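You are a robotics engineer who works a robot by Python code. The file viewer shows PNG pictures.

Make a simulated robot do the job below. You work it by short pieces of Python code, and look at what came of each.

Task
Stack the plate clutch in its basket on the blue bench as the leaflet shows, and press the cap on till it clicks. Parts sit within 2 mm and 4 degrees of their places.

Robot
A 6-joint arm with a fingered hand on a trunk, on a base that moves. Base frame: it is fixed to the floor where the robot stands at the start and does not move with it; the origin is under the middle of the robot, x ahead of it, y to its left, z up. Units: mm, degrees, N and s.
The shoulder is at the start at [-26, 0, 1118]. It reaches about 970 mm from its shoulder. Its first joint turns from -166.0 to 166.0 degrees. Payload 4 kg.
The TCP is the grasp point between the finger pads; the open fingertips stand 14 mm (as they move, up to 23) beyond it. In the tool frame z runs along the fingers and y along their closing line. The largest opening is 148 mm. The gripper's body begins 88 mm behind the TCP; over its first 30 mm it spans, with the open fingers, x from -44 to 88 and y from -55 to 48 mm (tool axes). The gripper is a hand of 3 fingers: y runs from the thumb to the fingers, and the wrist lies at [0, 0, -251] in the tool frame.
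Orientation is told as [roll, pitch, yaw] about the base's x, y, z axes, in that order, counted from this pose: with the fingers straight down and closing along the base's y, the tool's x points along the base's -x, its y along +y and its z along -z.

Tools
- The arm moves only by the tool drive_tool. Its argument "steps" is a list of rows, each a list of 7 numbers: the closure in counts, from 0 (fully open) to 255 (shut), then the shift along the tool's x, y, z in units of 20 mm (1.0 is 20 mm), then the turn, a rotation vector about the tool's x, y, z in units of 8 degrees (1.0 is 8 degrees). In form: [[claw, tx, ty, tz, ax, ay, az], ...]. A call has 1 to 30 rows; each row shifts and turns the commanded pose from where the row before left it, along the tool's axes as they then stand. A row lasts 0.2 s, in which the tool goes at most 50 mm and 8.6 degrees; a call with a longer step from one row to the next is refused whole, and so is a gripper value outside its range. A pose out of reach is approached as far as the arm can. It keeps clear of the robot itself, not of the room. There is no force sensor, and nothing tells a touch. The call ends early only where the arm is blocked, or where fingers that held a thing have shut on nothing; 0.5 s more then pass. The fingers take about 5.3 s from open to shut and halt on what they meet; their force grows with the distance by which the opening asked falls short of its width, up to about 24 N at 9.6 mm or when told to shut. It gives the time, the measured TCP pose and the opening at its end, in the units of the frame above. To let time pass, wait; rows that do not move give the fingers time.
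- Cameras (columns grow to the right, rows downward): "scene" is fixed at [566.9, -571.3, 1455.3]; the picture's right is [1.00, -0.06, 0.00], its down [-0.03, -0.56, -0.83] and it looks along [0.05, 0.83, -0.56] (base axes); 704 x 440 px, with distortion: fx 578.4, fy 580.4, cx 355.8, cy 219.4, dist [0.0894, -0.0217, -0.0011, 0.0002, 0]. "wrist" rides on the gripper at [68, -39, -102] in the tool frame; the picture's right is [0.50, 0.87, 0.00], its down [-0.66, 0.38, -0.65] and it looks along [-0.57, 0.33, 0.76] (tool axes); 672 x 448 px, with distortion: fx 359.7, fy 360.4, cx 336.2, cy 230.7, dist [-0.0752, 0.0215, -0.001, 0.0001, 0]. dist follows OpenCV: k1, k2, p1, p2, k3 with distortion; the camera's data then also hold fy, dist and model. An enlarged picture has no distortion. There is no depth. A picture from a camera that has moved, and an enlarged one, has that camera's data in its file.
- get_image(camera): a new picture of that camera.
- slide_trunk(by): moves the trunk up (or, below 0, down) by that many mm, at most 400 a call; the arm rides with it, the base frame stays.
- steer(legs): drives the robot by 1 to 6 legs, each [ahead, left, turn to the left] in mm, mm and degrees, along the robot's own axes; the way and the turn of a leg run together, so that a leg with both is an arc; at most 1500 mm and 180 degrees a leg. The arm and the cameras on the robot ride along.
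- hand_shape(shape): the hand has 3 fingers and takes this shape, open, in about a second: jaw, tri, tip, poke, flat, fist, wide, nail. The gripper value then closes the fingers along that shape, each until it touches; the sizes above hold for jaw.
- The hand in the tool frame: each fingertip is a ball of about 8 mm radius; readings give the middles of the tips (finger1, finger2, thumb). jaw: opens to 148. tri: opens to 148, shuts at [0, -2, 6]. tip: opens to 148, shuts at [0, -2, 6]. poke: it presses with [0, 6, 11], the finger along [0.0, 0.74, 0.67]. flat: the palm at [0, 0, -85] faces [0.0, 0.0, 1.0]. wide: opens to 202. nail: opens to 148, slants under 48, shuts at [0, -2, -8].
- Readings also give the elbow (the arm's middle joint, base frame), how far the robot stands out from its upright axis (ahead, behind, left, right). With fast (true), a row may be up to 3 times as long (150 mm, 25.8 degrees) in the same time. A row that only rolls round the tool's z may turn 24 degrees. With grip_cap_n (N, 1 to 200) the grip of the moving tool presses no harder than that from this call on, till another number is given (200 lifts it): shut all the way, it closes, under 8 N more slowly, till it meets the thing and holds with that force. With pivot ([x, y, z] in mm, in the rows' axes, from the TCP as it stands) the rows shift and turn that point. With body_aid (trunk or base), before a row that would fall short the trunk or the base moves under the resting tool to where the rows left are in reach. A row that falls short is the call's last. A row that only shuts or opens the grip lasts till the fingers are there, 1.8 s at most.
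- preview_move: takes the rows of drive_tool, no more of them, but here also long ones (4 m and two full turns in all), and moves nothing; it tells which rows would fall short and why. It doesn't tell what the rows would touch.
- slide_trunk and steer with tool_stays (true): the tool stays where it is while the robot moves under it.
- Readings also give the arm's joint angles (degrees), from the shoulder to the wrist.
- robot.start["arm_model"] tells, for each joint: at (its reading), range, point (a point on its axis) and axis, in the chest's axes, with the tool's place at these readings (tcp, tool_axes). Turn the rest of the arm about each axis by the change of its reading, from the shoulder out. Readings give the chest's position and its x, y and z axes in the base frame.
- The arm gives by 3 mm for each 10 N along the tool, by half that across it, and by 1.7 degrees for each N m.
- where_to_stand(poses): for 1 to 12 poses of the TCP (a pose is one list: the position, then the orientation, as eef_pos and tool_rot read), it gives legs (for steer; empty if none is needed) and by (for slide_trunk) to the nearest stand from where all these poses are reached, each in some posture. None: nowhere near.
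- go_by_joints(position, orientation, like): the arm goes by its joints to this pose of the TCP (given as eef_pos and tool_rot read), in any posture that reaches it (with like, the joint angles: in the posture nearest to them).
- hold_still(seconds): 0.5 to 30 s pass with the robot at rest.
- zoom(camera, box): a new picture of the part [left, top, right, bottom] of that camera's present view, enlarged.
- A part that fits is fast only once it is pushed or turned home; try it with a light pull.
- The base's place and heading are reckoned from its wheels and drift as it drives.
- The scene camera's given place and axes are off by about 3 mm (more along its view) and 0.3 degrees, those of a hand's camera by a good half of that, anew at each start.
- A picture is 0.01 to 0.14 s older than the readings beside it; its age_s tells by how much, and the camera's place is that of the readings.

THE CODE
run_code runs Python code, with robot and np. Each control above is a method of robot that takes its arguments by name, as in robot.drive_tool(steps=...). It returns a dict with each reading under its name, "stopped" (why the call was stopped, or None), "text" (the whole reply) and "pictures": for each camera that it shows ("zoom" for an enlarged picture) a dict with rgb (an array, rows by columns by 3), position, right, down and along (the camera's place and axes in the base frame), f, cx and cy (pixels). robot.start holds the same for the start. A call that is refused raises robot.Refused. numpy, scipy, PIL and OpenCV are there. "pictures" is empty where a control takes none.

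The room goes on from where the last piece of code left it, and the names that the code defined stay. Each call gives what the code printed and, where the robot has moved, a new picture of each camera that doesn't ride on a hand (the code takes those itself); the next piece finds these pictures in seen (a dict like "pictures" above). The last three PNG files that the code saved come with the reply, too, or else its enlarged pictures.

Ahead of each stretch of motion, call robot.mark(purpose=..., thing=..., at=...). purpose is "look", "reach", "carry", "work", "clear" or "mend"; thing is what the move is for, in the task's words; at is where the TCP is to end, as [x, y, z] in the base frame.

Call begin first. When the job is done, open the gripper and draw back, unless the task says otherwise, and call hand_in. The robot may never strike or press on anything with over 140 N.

Request:
begin()

```text
The code runs in /workdir/runs/start0.
time_s: 0.0
eef_pos: [421.1, -155.9, 1099.9]
tool_rot: [0.1, 0.0, -0.1]
opening: 148.0
shape: jaw
fingertips: [[70.9, 41.2, 6.1], [-70.7, 41.3, 6.0], [-0.2, -82.2, 6.1]]
joint angles: [20.8, 9.5, 0.0, 98.6, 3.1, 64.5, -111.9]
elbow: [114.9, -36.0, 1465.0]
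trunk travel left (down, up): [-268.0, 49.0]
robot x, y, heading: [1.8, -0.8, 0.1]
stands out: [504.0, 283.0, 336.0, 260.0]
chest position: [-55.5, 0.1, 1121.6]
chest axes: [[0.9903, 0.0, -0.1391], [0.0, 1.0, 0.0], [0.1391, 0.0, 0.9903]]
at 0 s; pictures: scene
```

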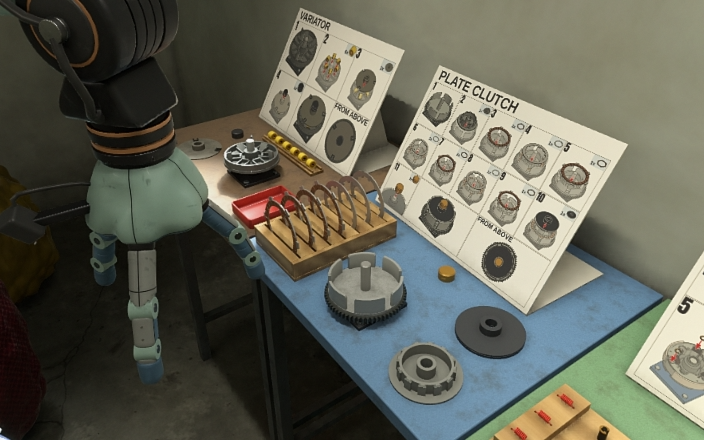

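```python
import json
from PIL import Image
print(robot.start.keys())
print(robot.start['arm_model'])
def sv(p,n): Image.fromarray(p['rgb']).save(n)
r=robot.zoom(camera='scene',box=[375,55,635,315]); print(r['text']); p=r['pictures']['zoom']; print({k:(v if k!='rgb' else v.shape) for k,v in p.items()}); sv(p,'a.png')
r=robot.zoom(camera='scene',box=[240,160,420,290]); sv(r['pictures']['zoom'],'b.png')
r=robot.zoom(camera='scene',box=[310,240,540,415]); sv(r['pictures']['zoom'],'c.png')
```

```text
dict_keys(['stopped', 'text', 'time_s', 'eef_pos', 'tool_rot', 'opening', 'shape', 'fingertips', 'joint angles', 'elbow', 'trunk travel left (down, up)', 'robot x, y, heading', 'stands out', 'chest position', 'chest axes', 'pictures', 'arm_model'])
{'at': [20.78, 9.45, 0.0, 98.62, 3.14, 64.47, -111.95], 'range': [[-164.0, 164.0], [-84.0, 118.0], [0.0, 0.0], [2.0, 147.0], [-164.0, 164.0], [-115.0, 115.0], [-172.0, 172.0]], 'point': [[30.0, 0.0, -167.5], [30.0, 0.0, 0.0], [47.2, -6.5, 110.8], [122.6, -35.1, 363.1], [231.9, -76.6, 364.9], [440.8, -155.8, 292.0], [450.5, -155.8, 222.7]], 'axis': [[0.0, 0.0, -1.0], [0.3547, 0.935, 0.0], [0.0, 0.0, 0.0], [0.3547, 0.935, 0.0], [0.8889, -0.3372, -0.3102], [0.37, 0.9276, 0.052], [0.1392, 0.0, -0.9903]], 'slides': [False, False, False, False, False, False, False], 'tcp': [475.7, -155.8, 43.8], 'tool_axes': [[-0.9903, -0.0001, -0.1392], [-0.0001, 1.0, -0.0001], [0.1392, 0.0, -0.9903]]}
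1.71 times; it has an f, cx and cy of its own
{'position': array([ 566.9, -571.3, 1455.3]), 'right': array([ 0.9982, -0.0604,  0.    ]), 'down': array([-0.0338, -0.5585, -0.8288]), 'along': array([ 0.0501,  0.8273, -0.5596]), 'f': 991.4, 'cx': 105.7, 'cy': 278.5, 'age_s': 0.105, 'rgb': (442, 704, 3)}
at 0 s; pictures: a.png, b.png, c.png
```

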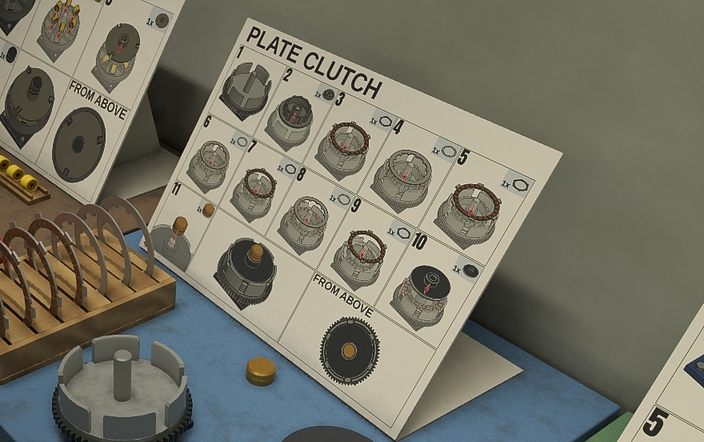

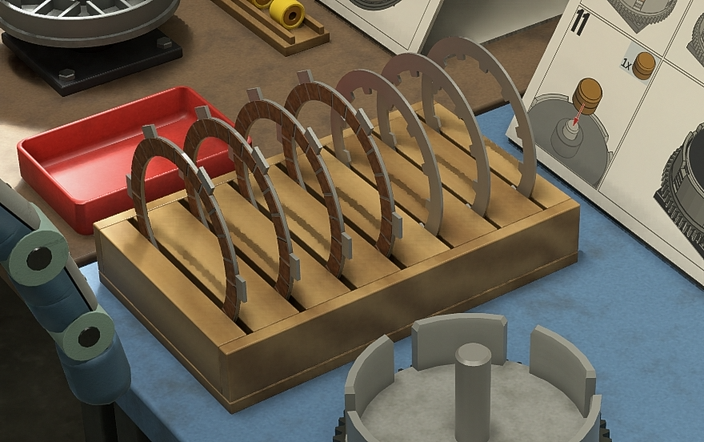

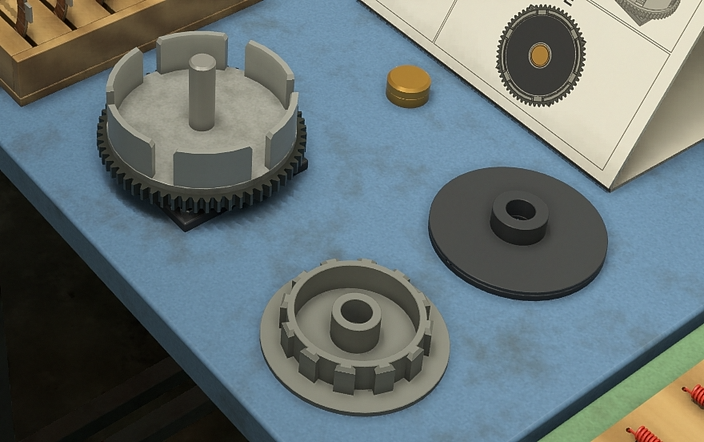

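```python
def zm(box,n,cam='scene',up=2):
    r=robot.zoom(camera=cam,box=box); p=r['pictures']['zoom']
    im=Image.fromarray(p['rgb']); 
    if up!=1: im=im.resize((im.width*up,im.height*up),Image.BICUBIC)
    im.save(n); return p
z=zm([405,82,522,155],'a.png');z=zm([490,125,607,205],'b.png');z=zm([380,135,497,225],'c.png')
```

```text
at 0 s; pictures: a.png, b.png, c.png
```

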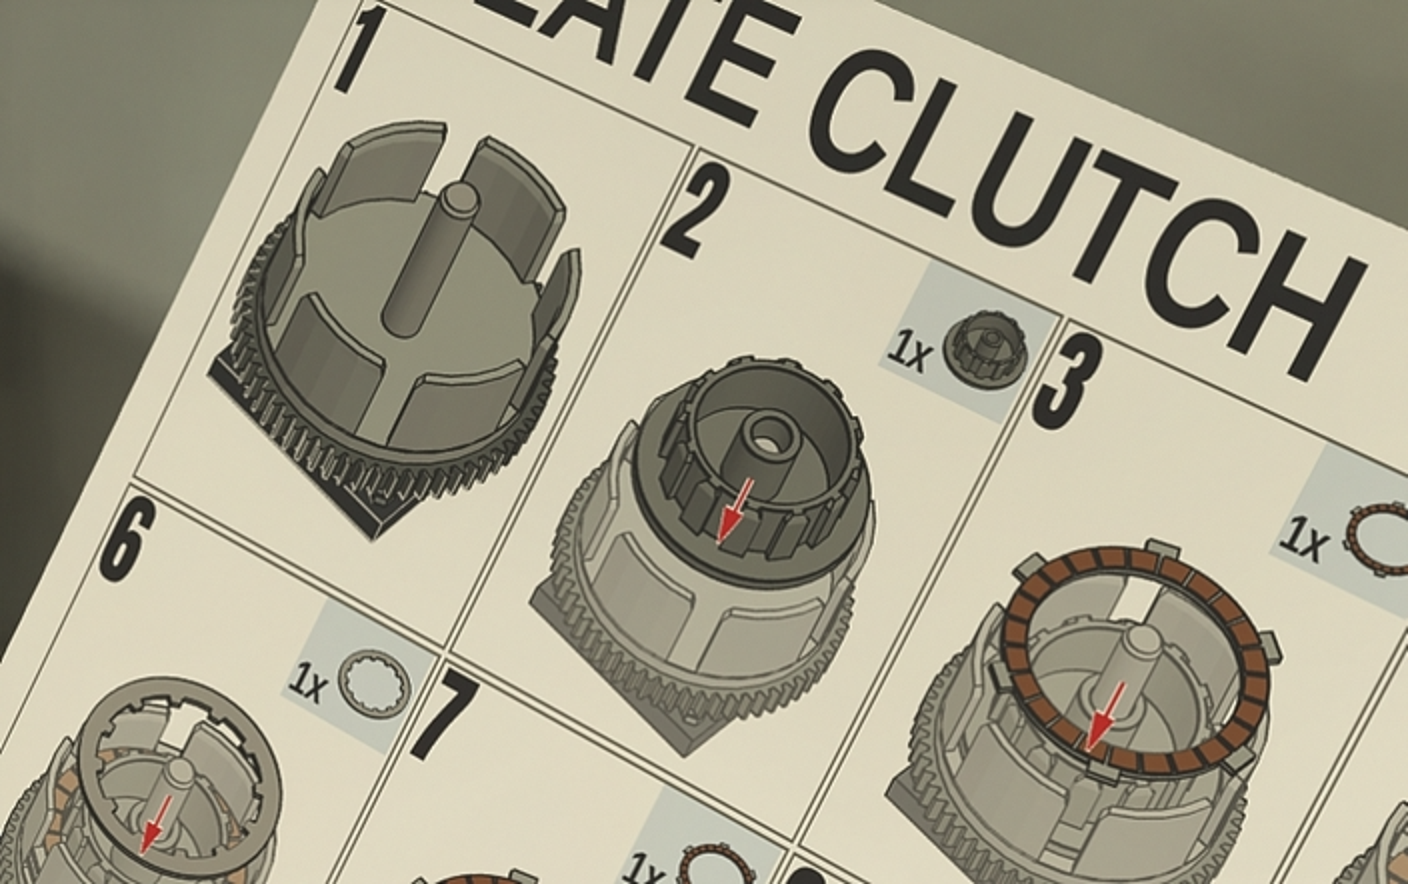

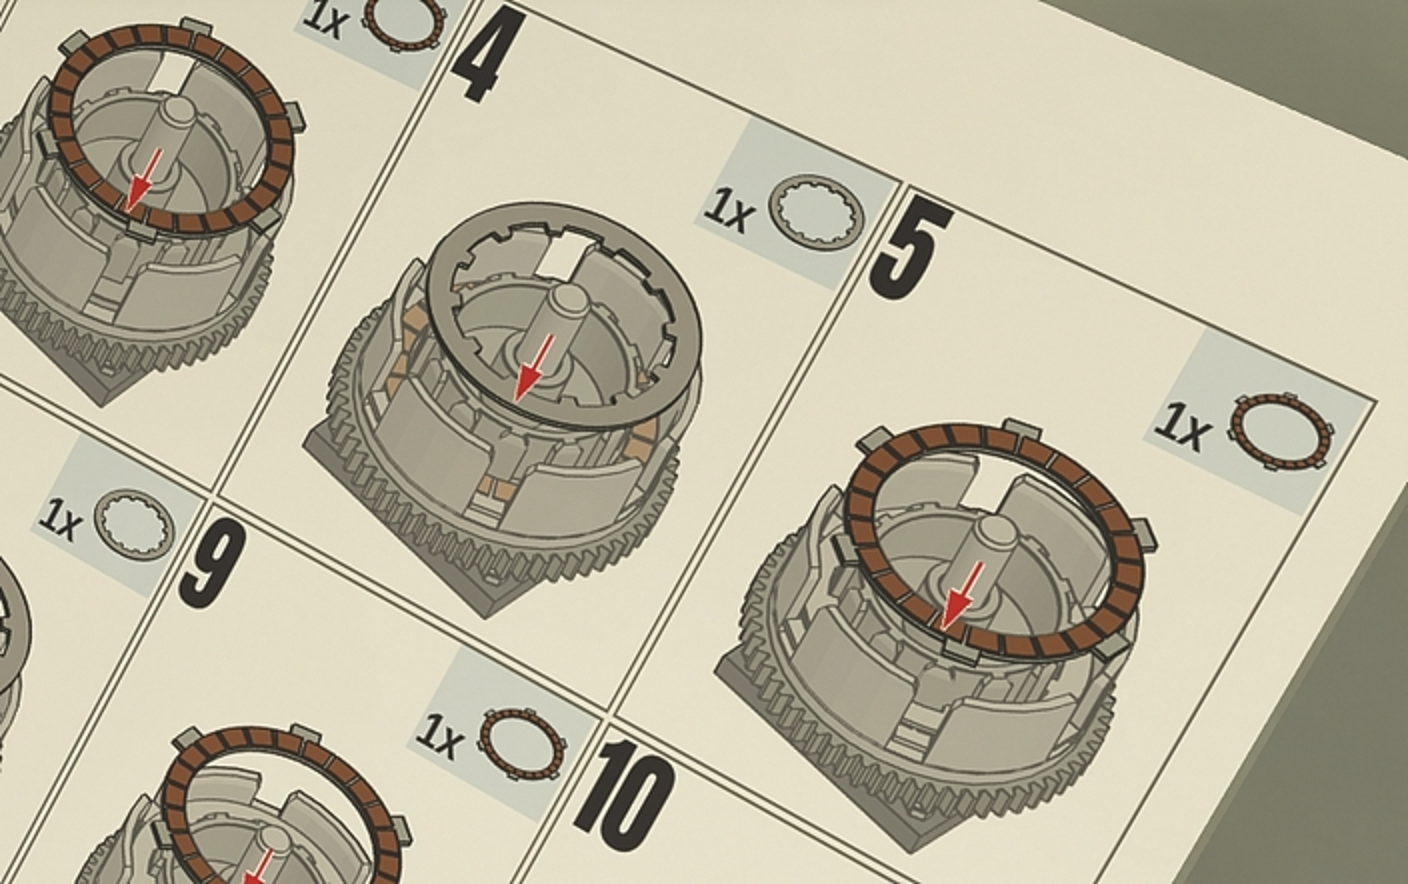

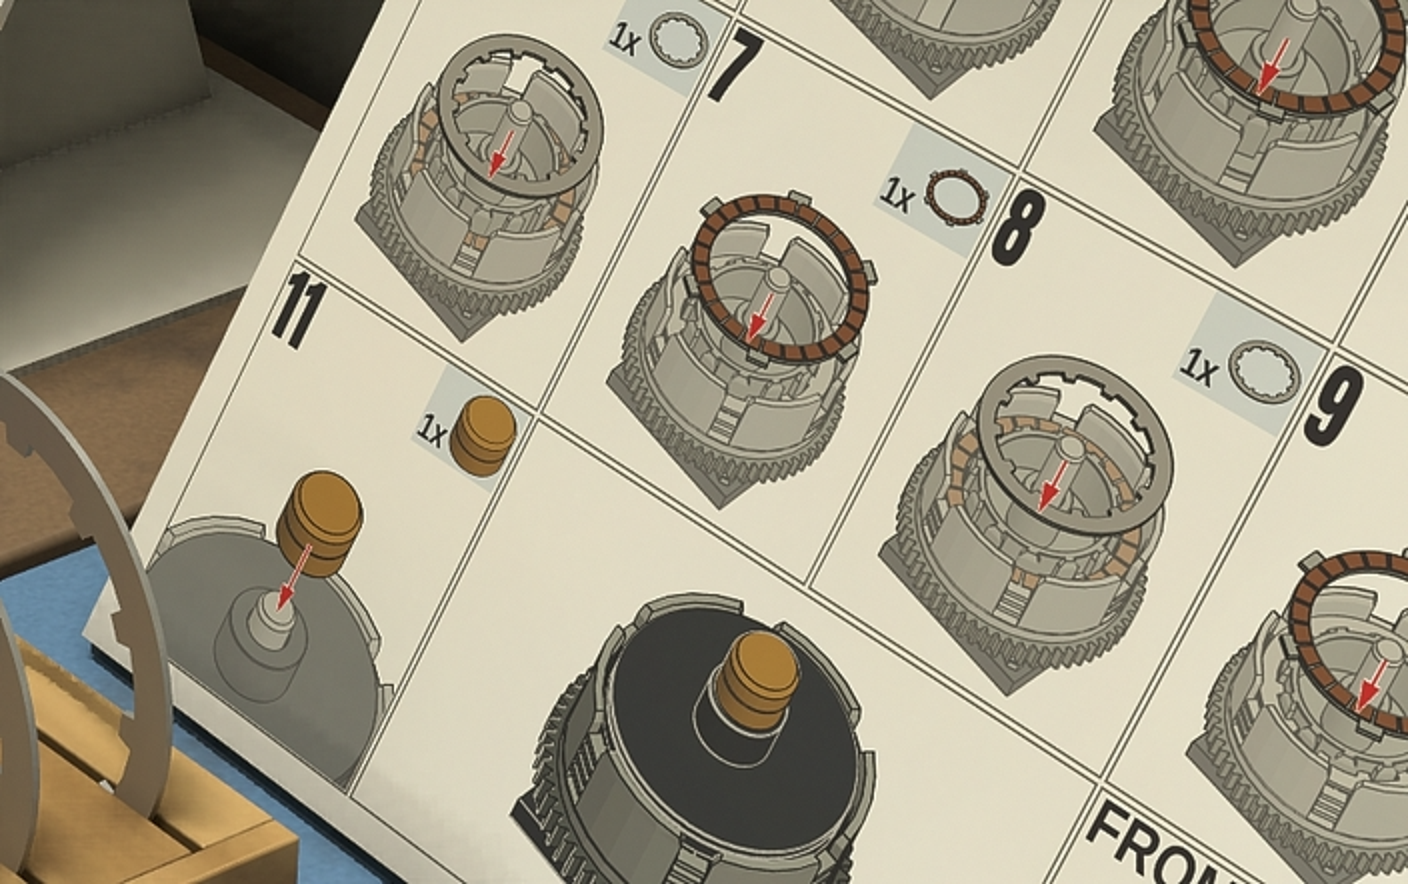

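```python
z=zm([470,185,587,258],'a.png');z=zm([410,190,540,290],'b.png')
w=robot.get_image(camera='wrist'); sv(w['pictures']['wrist'],'c.png'); print({k:(v if k!='rgb' else v.shape) for k,v in w['pictures']['wrist'].items()})
print({k:(v if k!='rgb' else v.shape) for k,v in robot.start['pictures']['scene'].items()})
```

```text
{'position': array([ 353.2, -195. , 1200.2]), 'right': array([-5.002e-01,  8.659e-01,  8.000e-04]), 'down': array([0.6553, 0.378 , 0.654 ]), 'along': array([ 0.566 ,  0.3276, -0.7564]), 'f': 359.7, 'cx': 336.2, 'cy': 230.7, 'fy': 360.4, 'dist': array([-0.0752,  0.0215, -0.001 ,  0.0001,  0.    ]), 'model': 'radial', 'age_s': 0.032, 'rgb': (448, 672, 3)}
{'position': array([ 566.9, -571.3, 1455.3]), 'right': array([ 0.9982, -0.0604,  0.    ]), 'down': array([-0.0338, -0.5585, -0.8288]), 'along': array([ 0.0501,  0.8273, -0.5596]), 'f': 578.4, 'cx': 355.8, 'cy': 219.4, 'fy': 580.4, 'dist': array([ 0.0894, -0.0217, -0.0011,  0.0002,  0.    ]), 'model': 'radial', 'age_s': 0.105, 'rgb': (440, 704, 3)}
at 0 s; pictures: a.png, b.png, c.png
```

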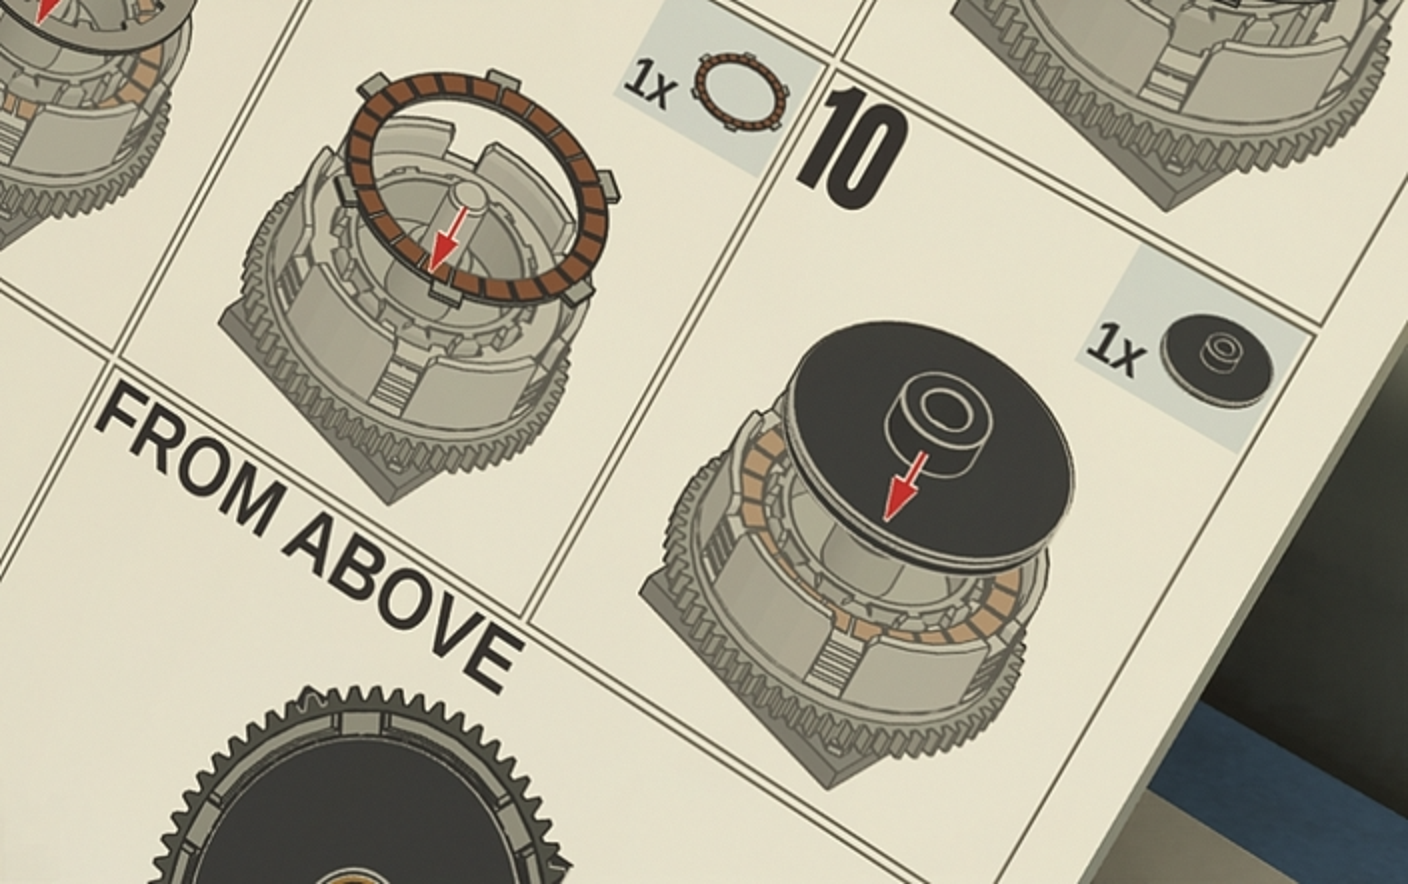

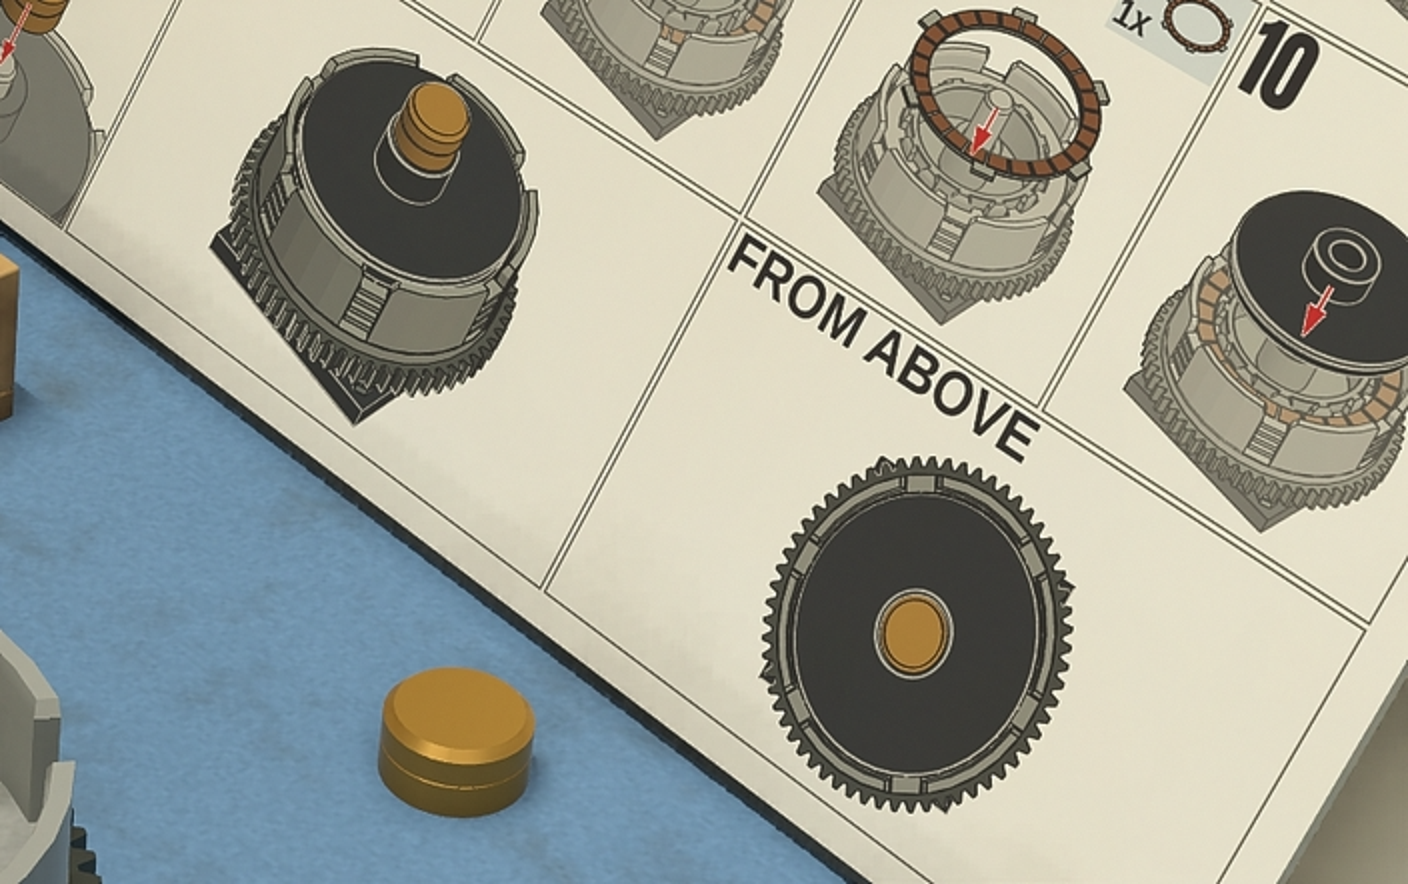

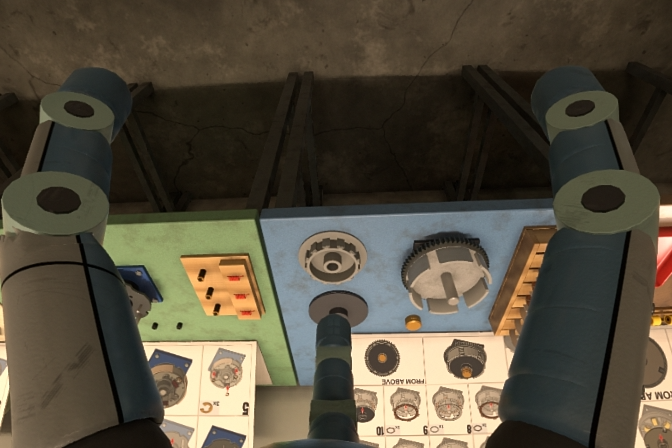

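```python
import cv2
from scipy.spatial.transform import Rotation as Rot
from scipy.optimize import least_squares
def ray(p,uv):
    uv=np.atleast_2d(np.array(uv,float))
    fy=p.get('fy',p['f'])
    if 'dist' in p and p['dist'] is not None:
        K=np.array([[p['f'],0,p['cx']],[0,fy,p['cy']],[0,0,1]])
        n=cv2.undistortPoints(uv.reshape(-1,1,2),K,np.array(p['dist'])).reshape(-1,2)
    else:
        n=np.c_[(uv[:,0]-p['cx'])/p['f'],(uv[:,1]-p['cy'])/fy]
    d=n[:,:1]*p['right']+n[:,1:]*p['down']+p['along']
    return d/np.linalg.norm(d,axis=1,keepdims=True)
def proj(p,X):
    X=np.atleast_2d(np.array(X,float))-p['position']
    z=X@p['along']; x=X@p['right']/z; y=X@p['down']/z
    fy=p.get('fy',p['f'])
    if 'dist' in p and p['dist'] is not None:
        k1,k2,p1,p2,k3=p['dist']; r2=x*x+y*y; s=1+k1*r2+k2*r2*r2+k3*r2**3
        x,y=x*s+2*p1*x*y+p2*(r2+2*x*x), y*s+p1*(r2+2*y*y)+2*p2*x*y
    return np.c_[p['f']*x+p['cx'],fy*y+p['cy']]
def onz(p,uv,z):
    d=ray(p,uv); t=(z-p['position'][2])/d[:,2]; return p['position']+d*t[:,None]
def tri(obs):
    A=np.zeros((3,3));b=np.zeros(3)
    for p,uv in obs:
        d=ray(p,uv)[0]; M=np.eye(3)-np.outer(d,d); A+=M;b+=M@p['position']
    X=np.linalg.solve(A,b)
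    return X,[float(np.linalg.norm(np.cross(X-p['position'],ray(p,uv)[0]))) for p,uv in obs]
np.set_printoptions(precision=2,suppress=True,linewidth=150)
S_bask=zm([307,250,424,335],'a.png'); W0_bask=zm([392,228,504,320],'b.png',cam='wrist'); W0_hub=zm([280,225,392,330],'c.png',cam='wrist')
for p in (S_bask,W0_bask,W0_hub): print(p['f'],p['cx'],p['cy'],p['rgb'].shape)
```

```text
3026.2 301.5 -159.5 (442, 704, 3)
1717.0 -206.4 12.9 (448, 672, 3)
1524.8 336.9 24.1 (448, 672, 3)
at 0 s; pictures: a.png, b.png, c.png
```

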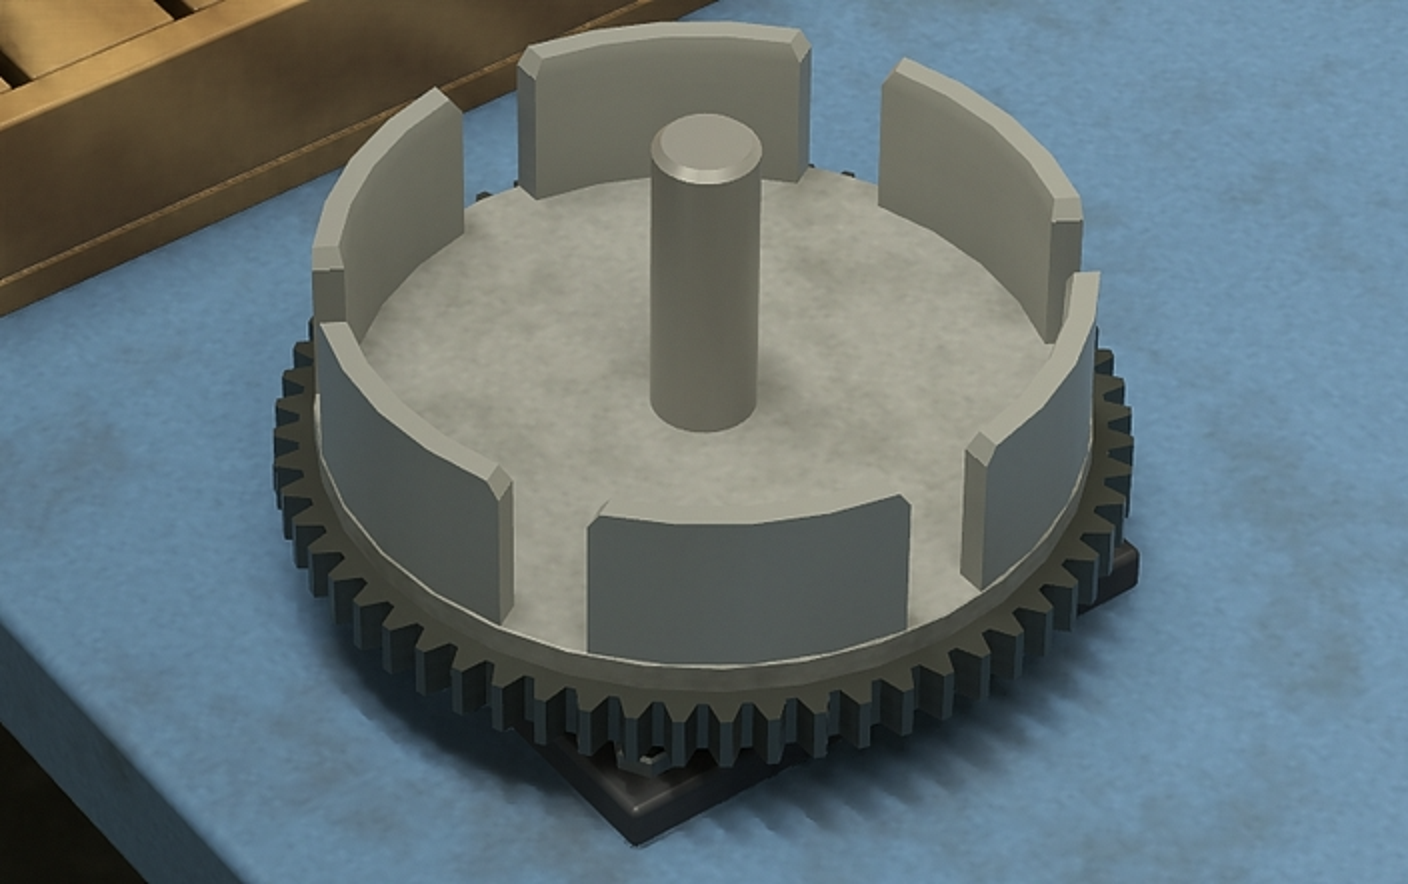

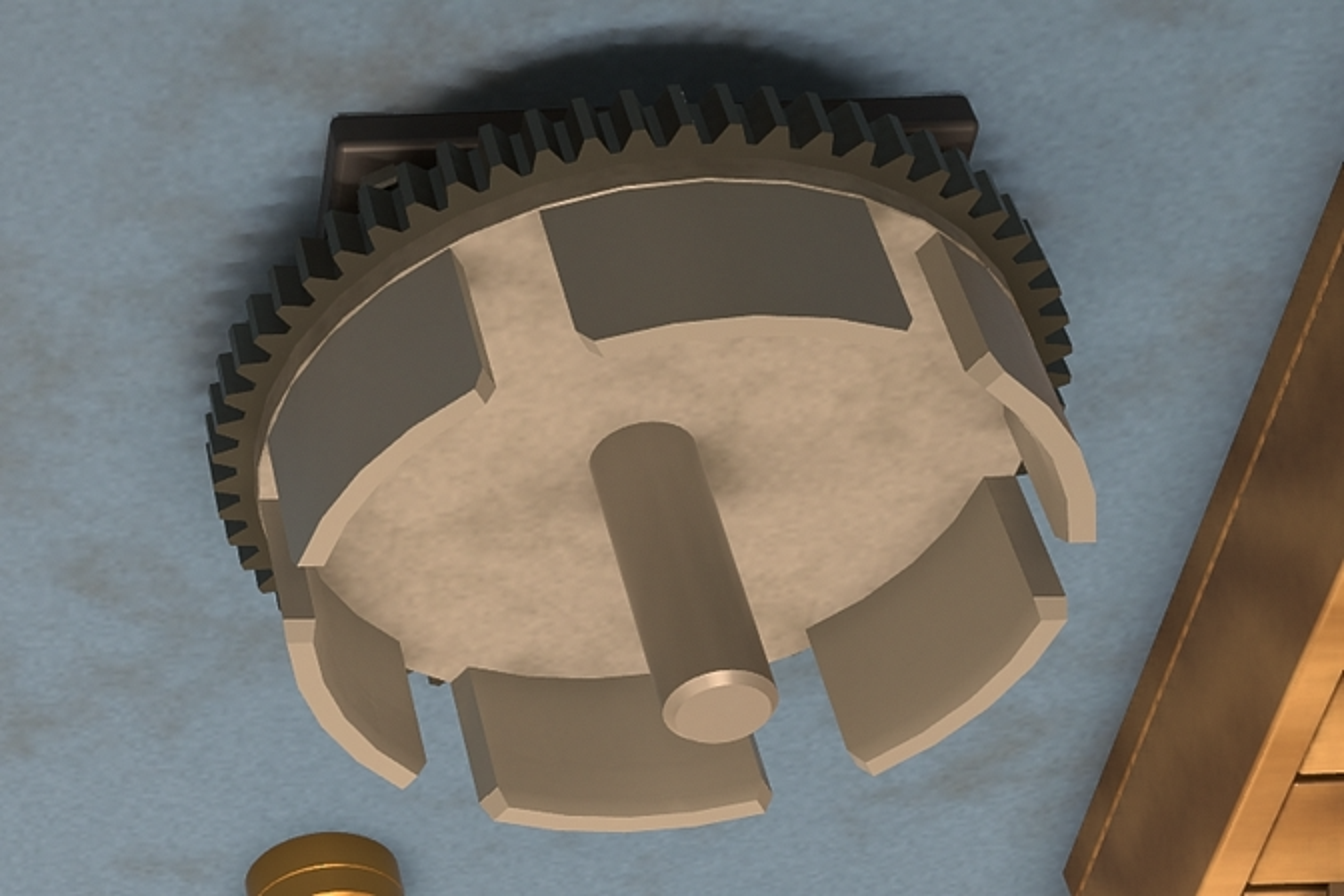

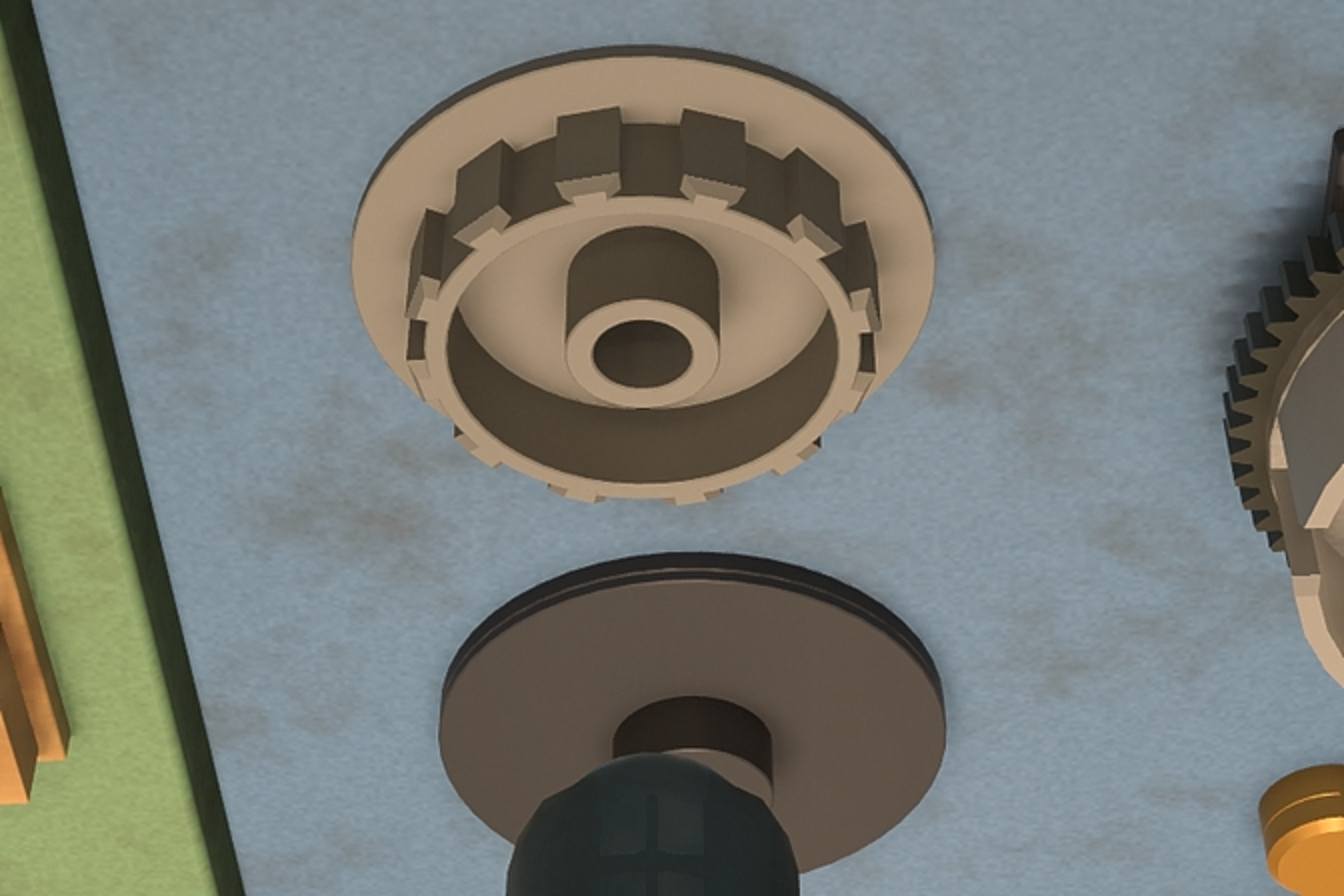

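```python
def U(uv,up=2): return (np.array(uv,float)+0.5)/up-0.5
print('shaft top',tri([(S_bask,U([706,143])),(W0_bask,U([722,713]))]))
print('base corner bottom',tri([(S_bask,U([636,846])),(W0_bask,U([332,116]))]))
S_hub=zm([368,335,485,410],'a.png'); S_rack1=zm([245,185,362,270],'b.png'); S_rack2=zm([295,162,412,245],'c.png')
```

```text
shaft top (array([627.08, 159.24, 876.71]), [1.551218816392877, 1.551218816392727])
base corner bottom (array([612.39,  91.33, 794.96]), [1.399266316232862, 1.3992663162330736])
at 0 s; pictures: a.png, b.png, c.png
```

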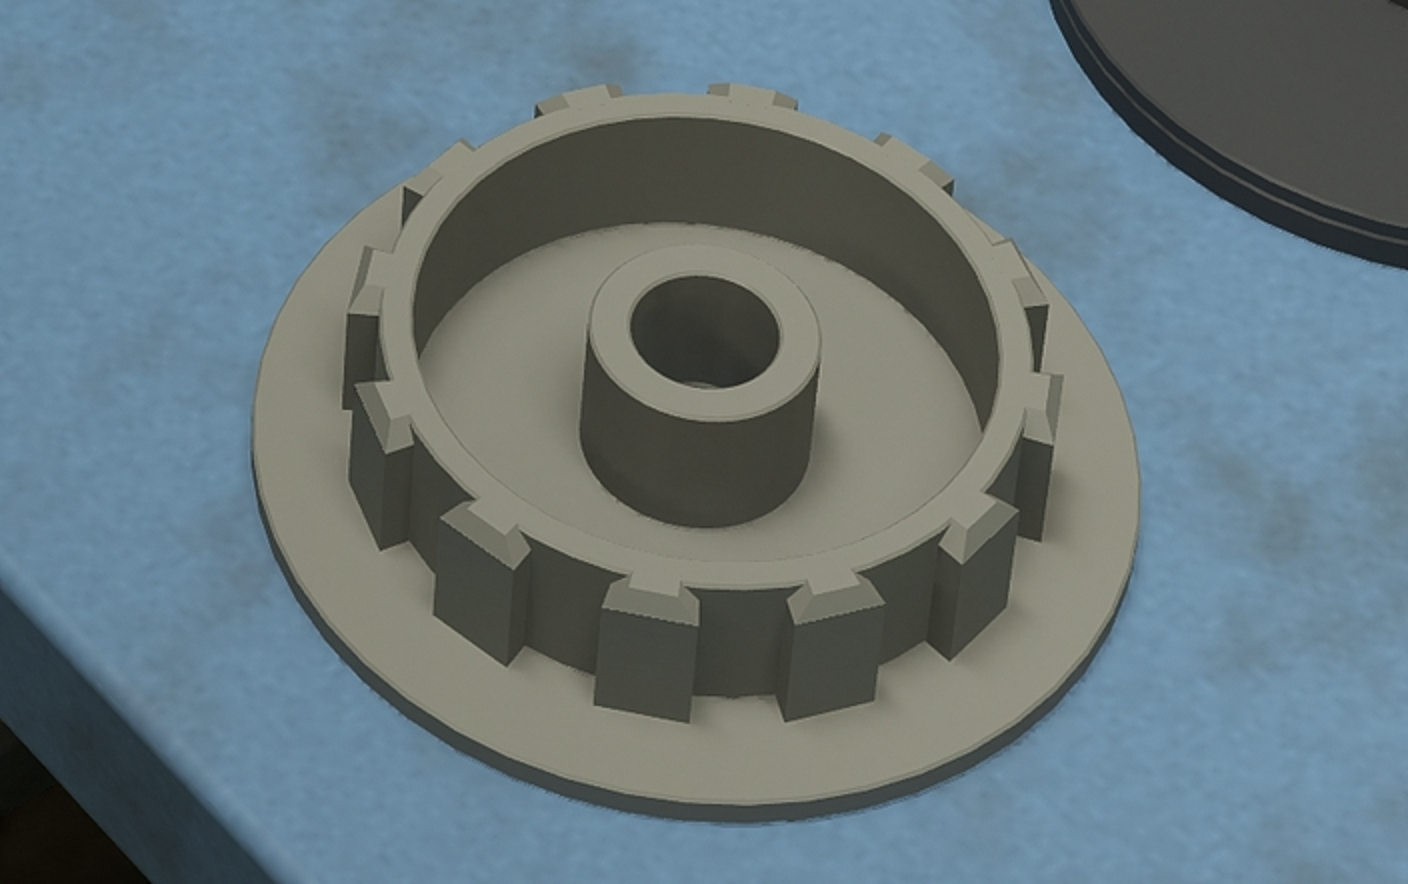

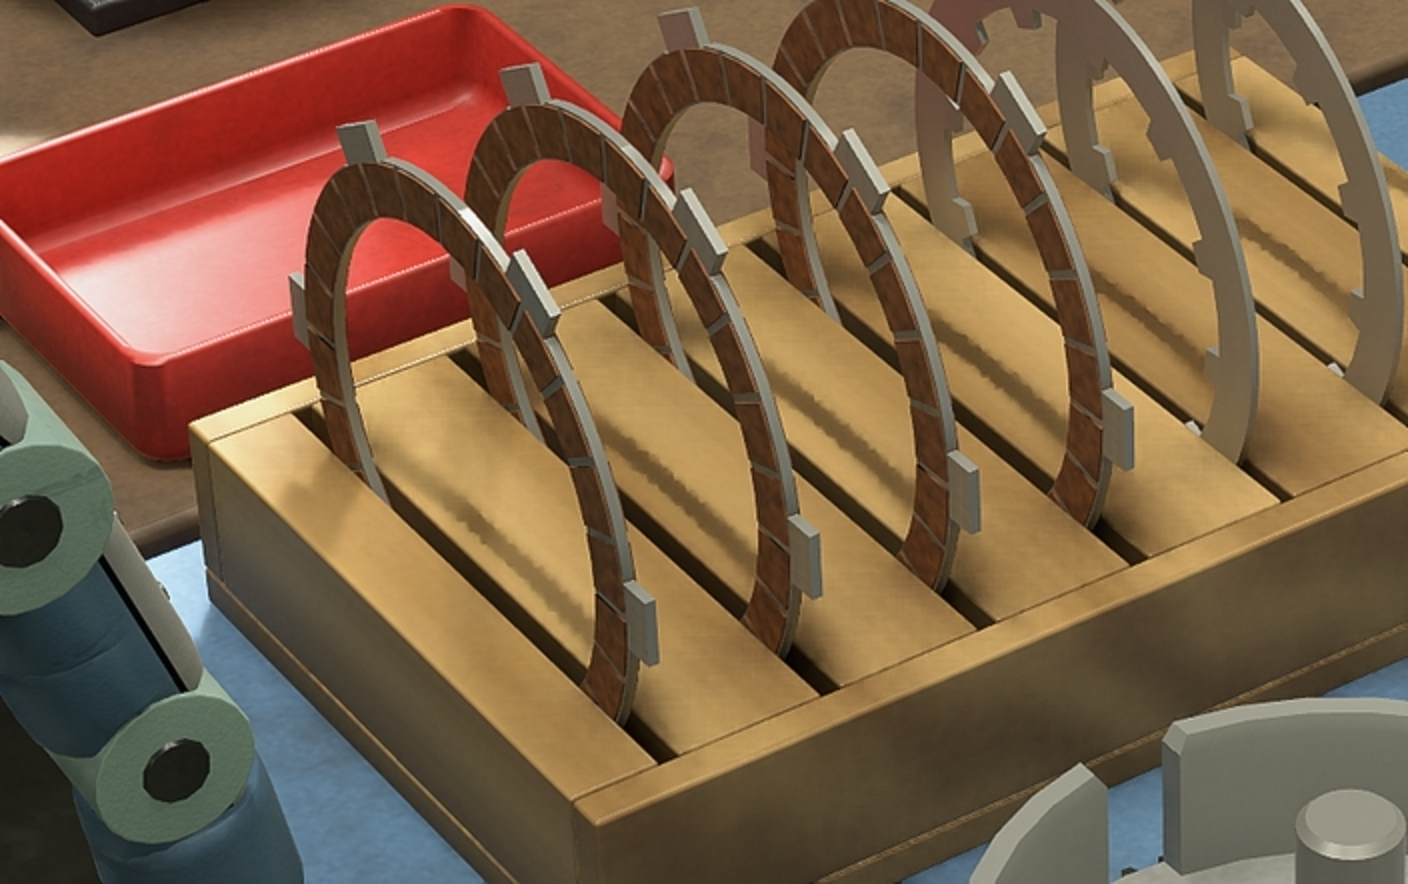

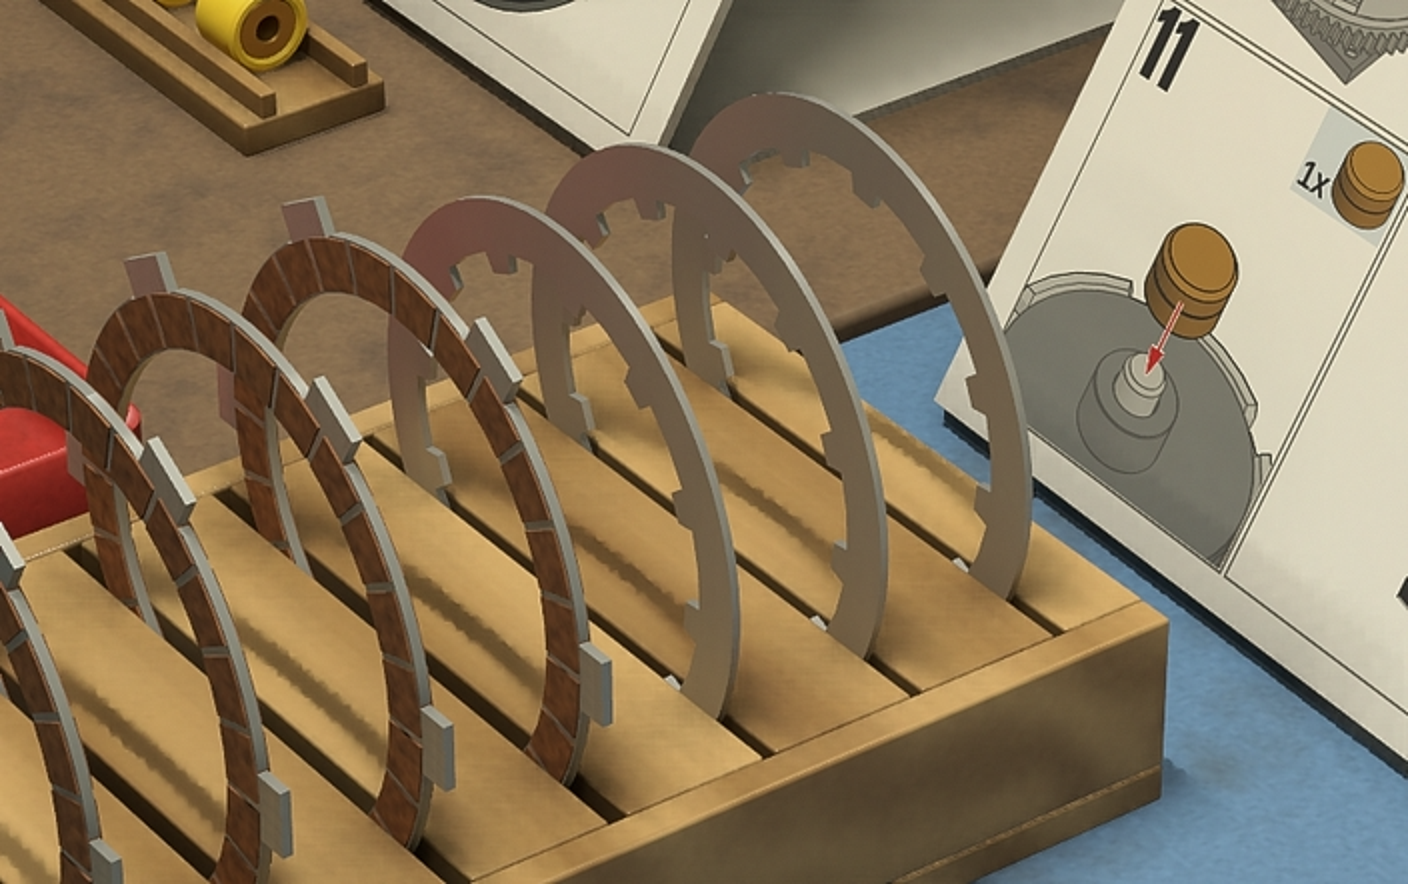

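```python
X,e=tri([(S_bask,U([501,624])),(W0_bask,U([540,211]))]);print('corner',X,e)
X,e=tri([(S_bask,U([588,652])),(W0_bask,U([451,247]))]);print('corner',X,e)
X,e=tri([(S_bask,U([538,198])),(W0_bask,U([986,478]))]);print('corner',X,e)
X,e=tri([(S_bask,U([799,182])),(W0_bask,U([806,630]))]);print('corner',X,e)
X,e=tri([(S_bask,U([1047,343])),(W0_bask,U([468,667]))]);print('corner',X,e)
print('hub boss',tri([(S_hub,U([705,331])),(W0_hub,U([643,353]))]))
zf=821
c=onz(S_bask,U([704,397]),zf)[0];print(c)
for uv in [(538,198),(799,182),(879,206),(1047,343),(464,232),(501,624),(513,605),(588,652),(906,628),(981,590),(961,572)]:
    X=onz(S_bask,U(uv),zf)[0]-c; print(uv,np.hypot(*X[:2]).round(2),np.degrees(np.arctan2(X[1],X[0])).round(2))
print('rack bottom corner',onz(S_rack2,U([1160,797]),795),onz(S_rack1,U([211,602]),795))
z=zm([120,300,190,392],'a.png');z=zm([180,190,290,290],'b.png');S_pp=zm([425,255,542,365],'c.png')
```

```text
corner [592.91 109.35 824.9 ] [1.429692985489158, 1.4296929854889955]
corner [605.74 102.74 824.66] [1.462722862982961, 1.4627228629829343]
corner [603.64 211.98 824.52] [1.5472483615370056, 1.5472483615372152]
corner [647.14 213.53 824.59] [1.567813785823757, 1.5678137858238081]
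corner [683.32 169.84 824.85] [1.596588020740427, 1.5965880207403986]
hub boss (array([703.7 ,   0.59, 818.08]), [1.4715147327853695, 1.4715147327854197])
[627.36 162.06 821.  ]
(538, 198) 57.06 114.67
(799, 182) 57.02 69.61
(879, 206) 56.63 54.89
(1047, 343) 57.03 9.96
(464, 232) 56.92 129.85
(501, 624) 61.32 -124.5
(513, 605) 56.79 -125.16
(588, 652) 61.5 -110.84
(906, 628) 61.26 -64.16
(981, 590) 61.41 -50.54
(961, 572) 56.5 -49.87
rack bottom corner [[700.98 339.32 795.  ]] [[430.2  336.11 795.  ]]
at 0 s; pictures: a.png, b.png, c.png
```

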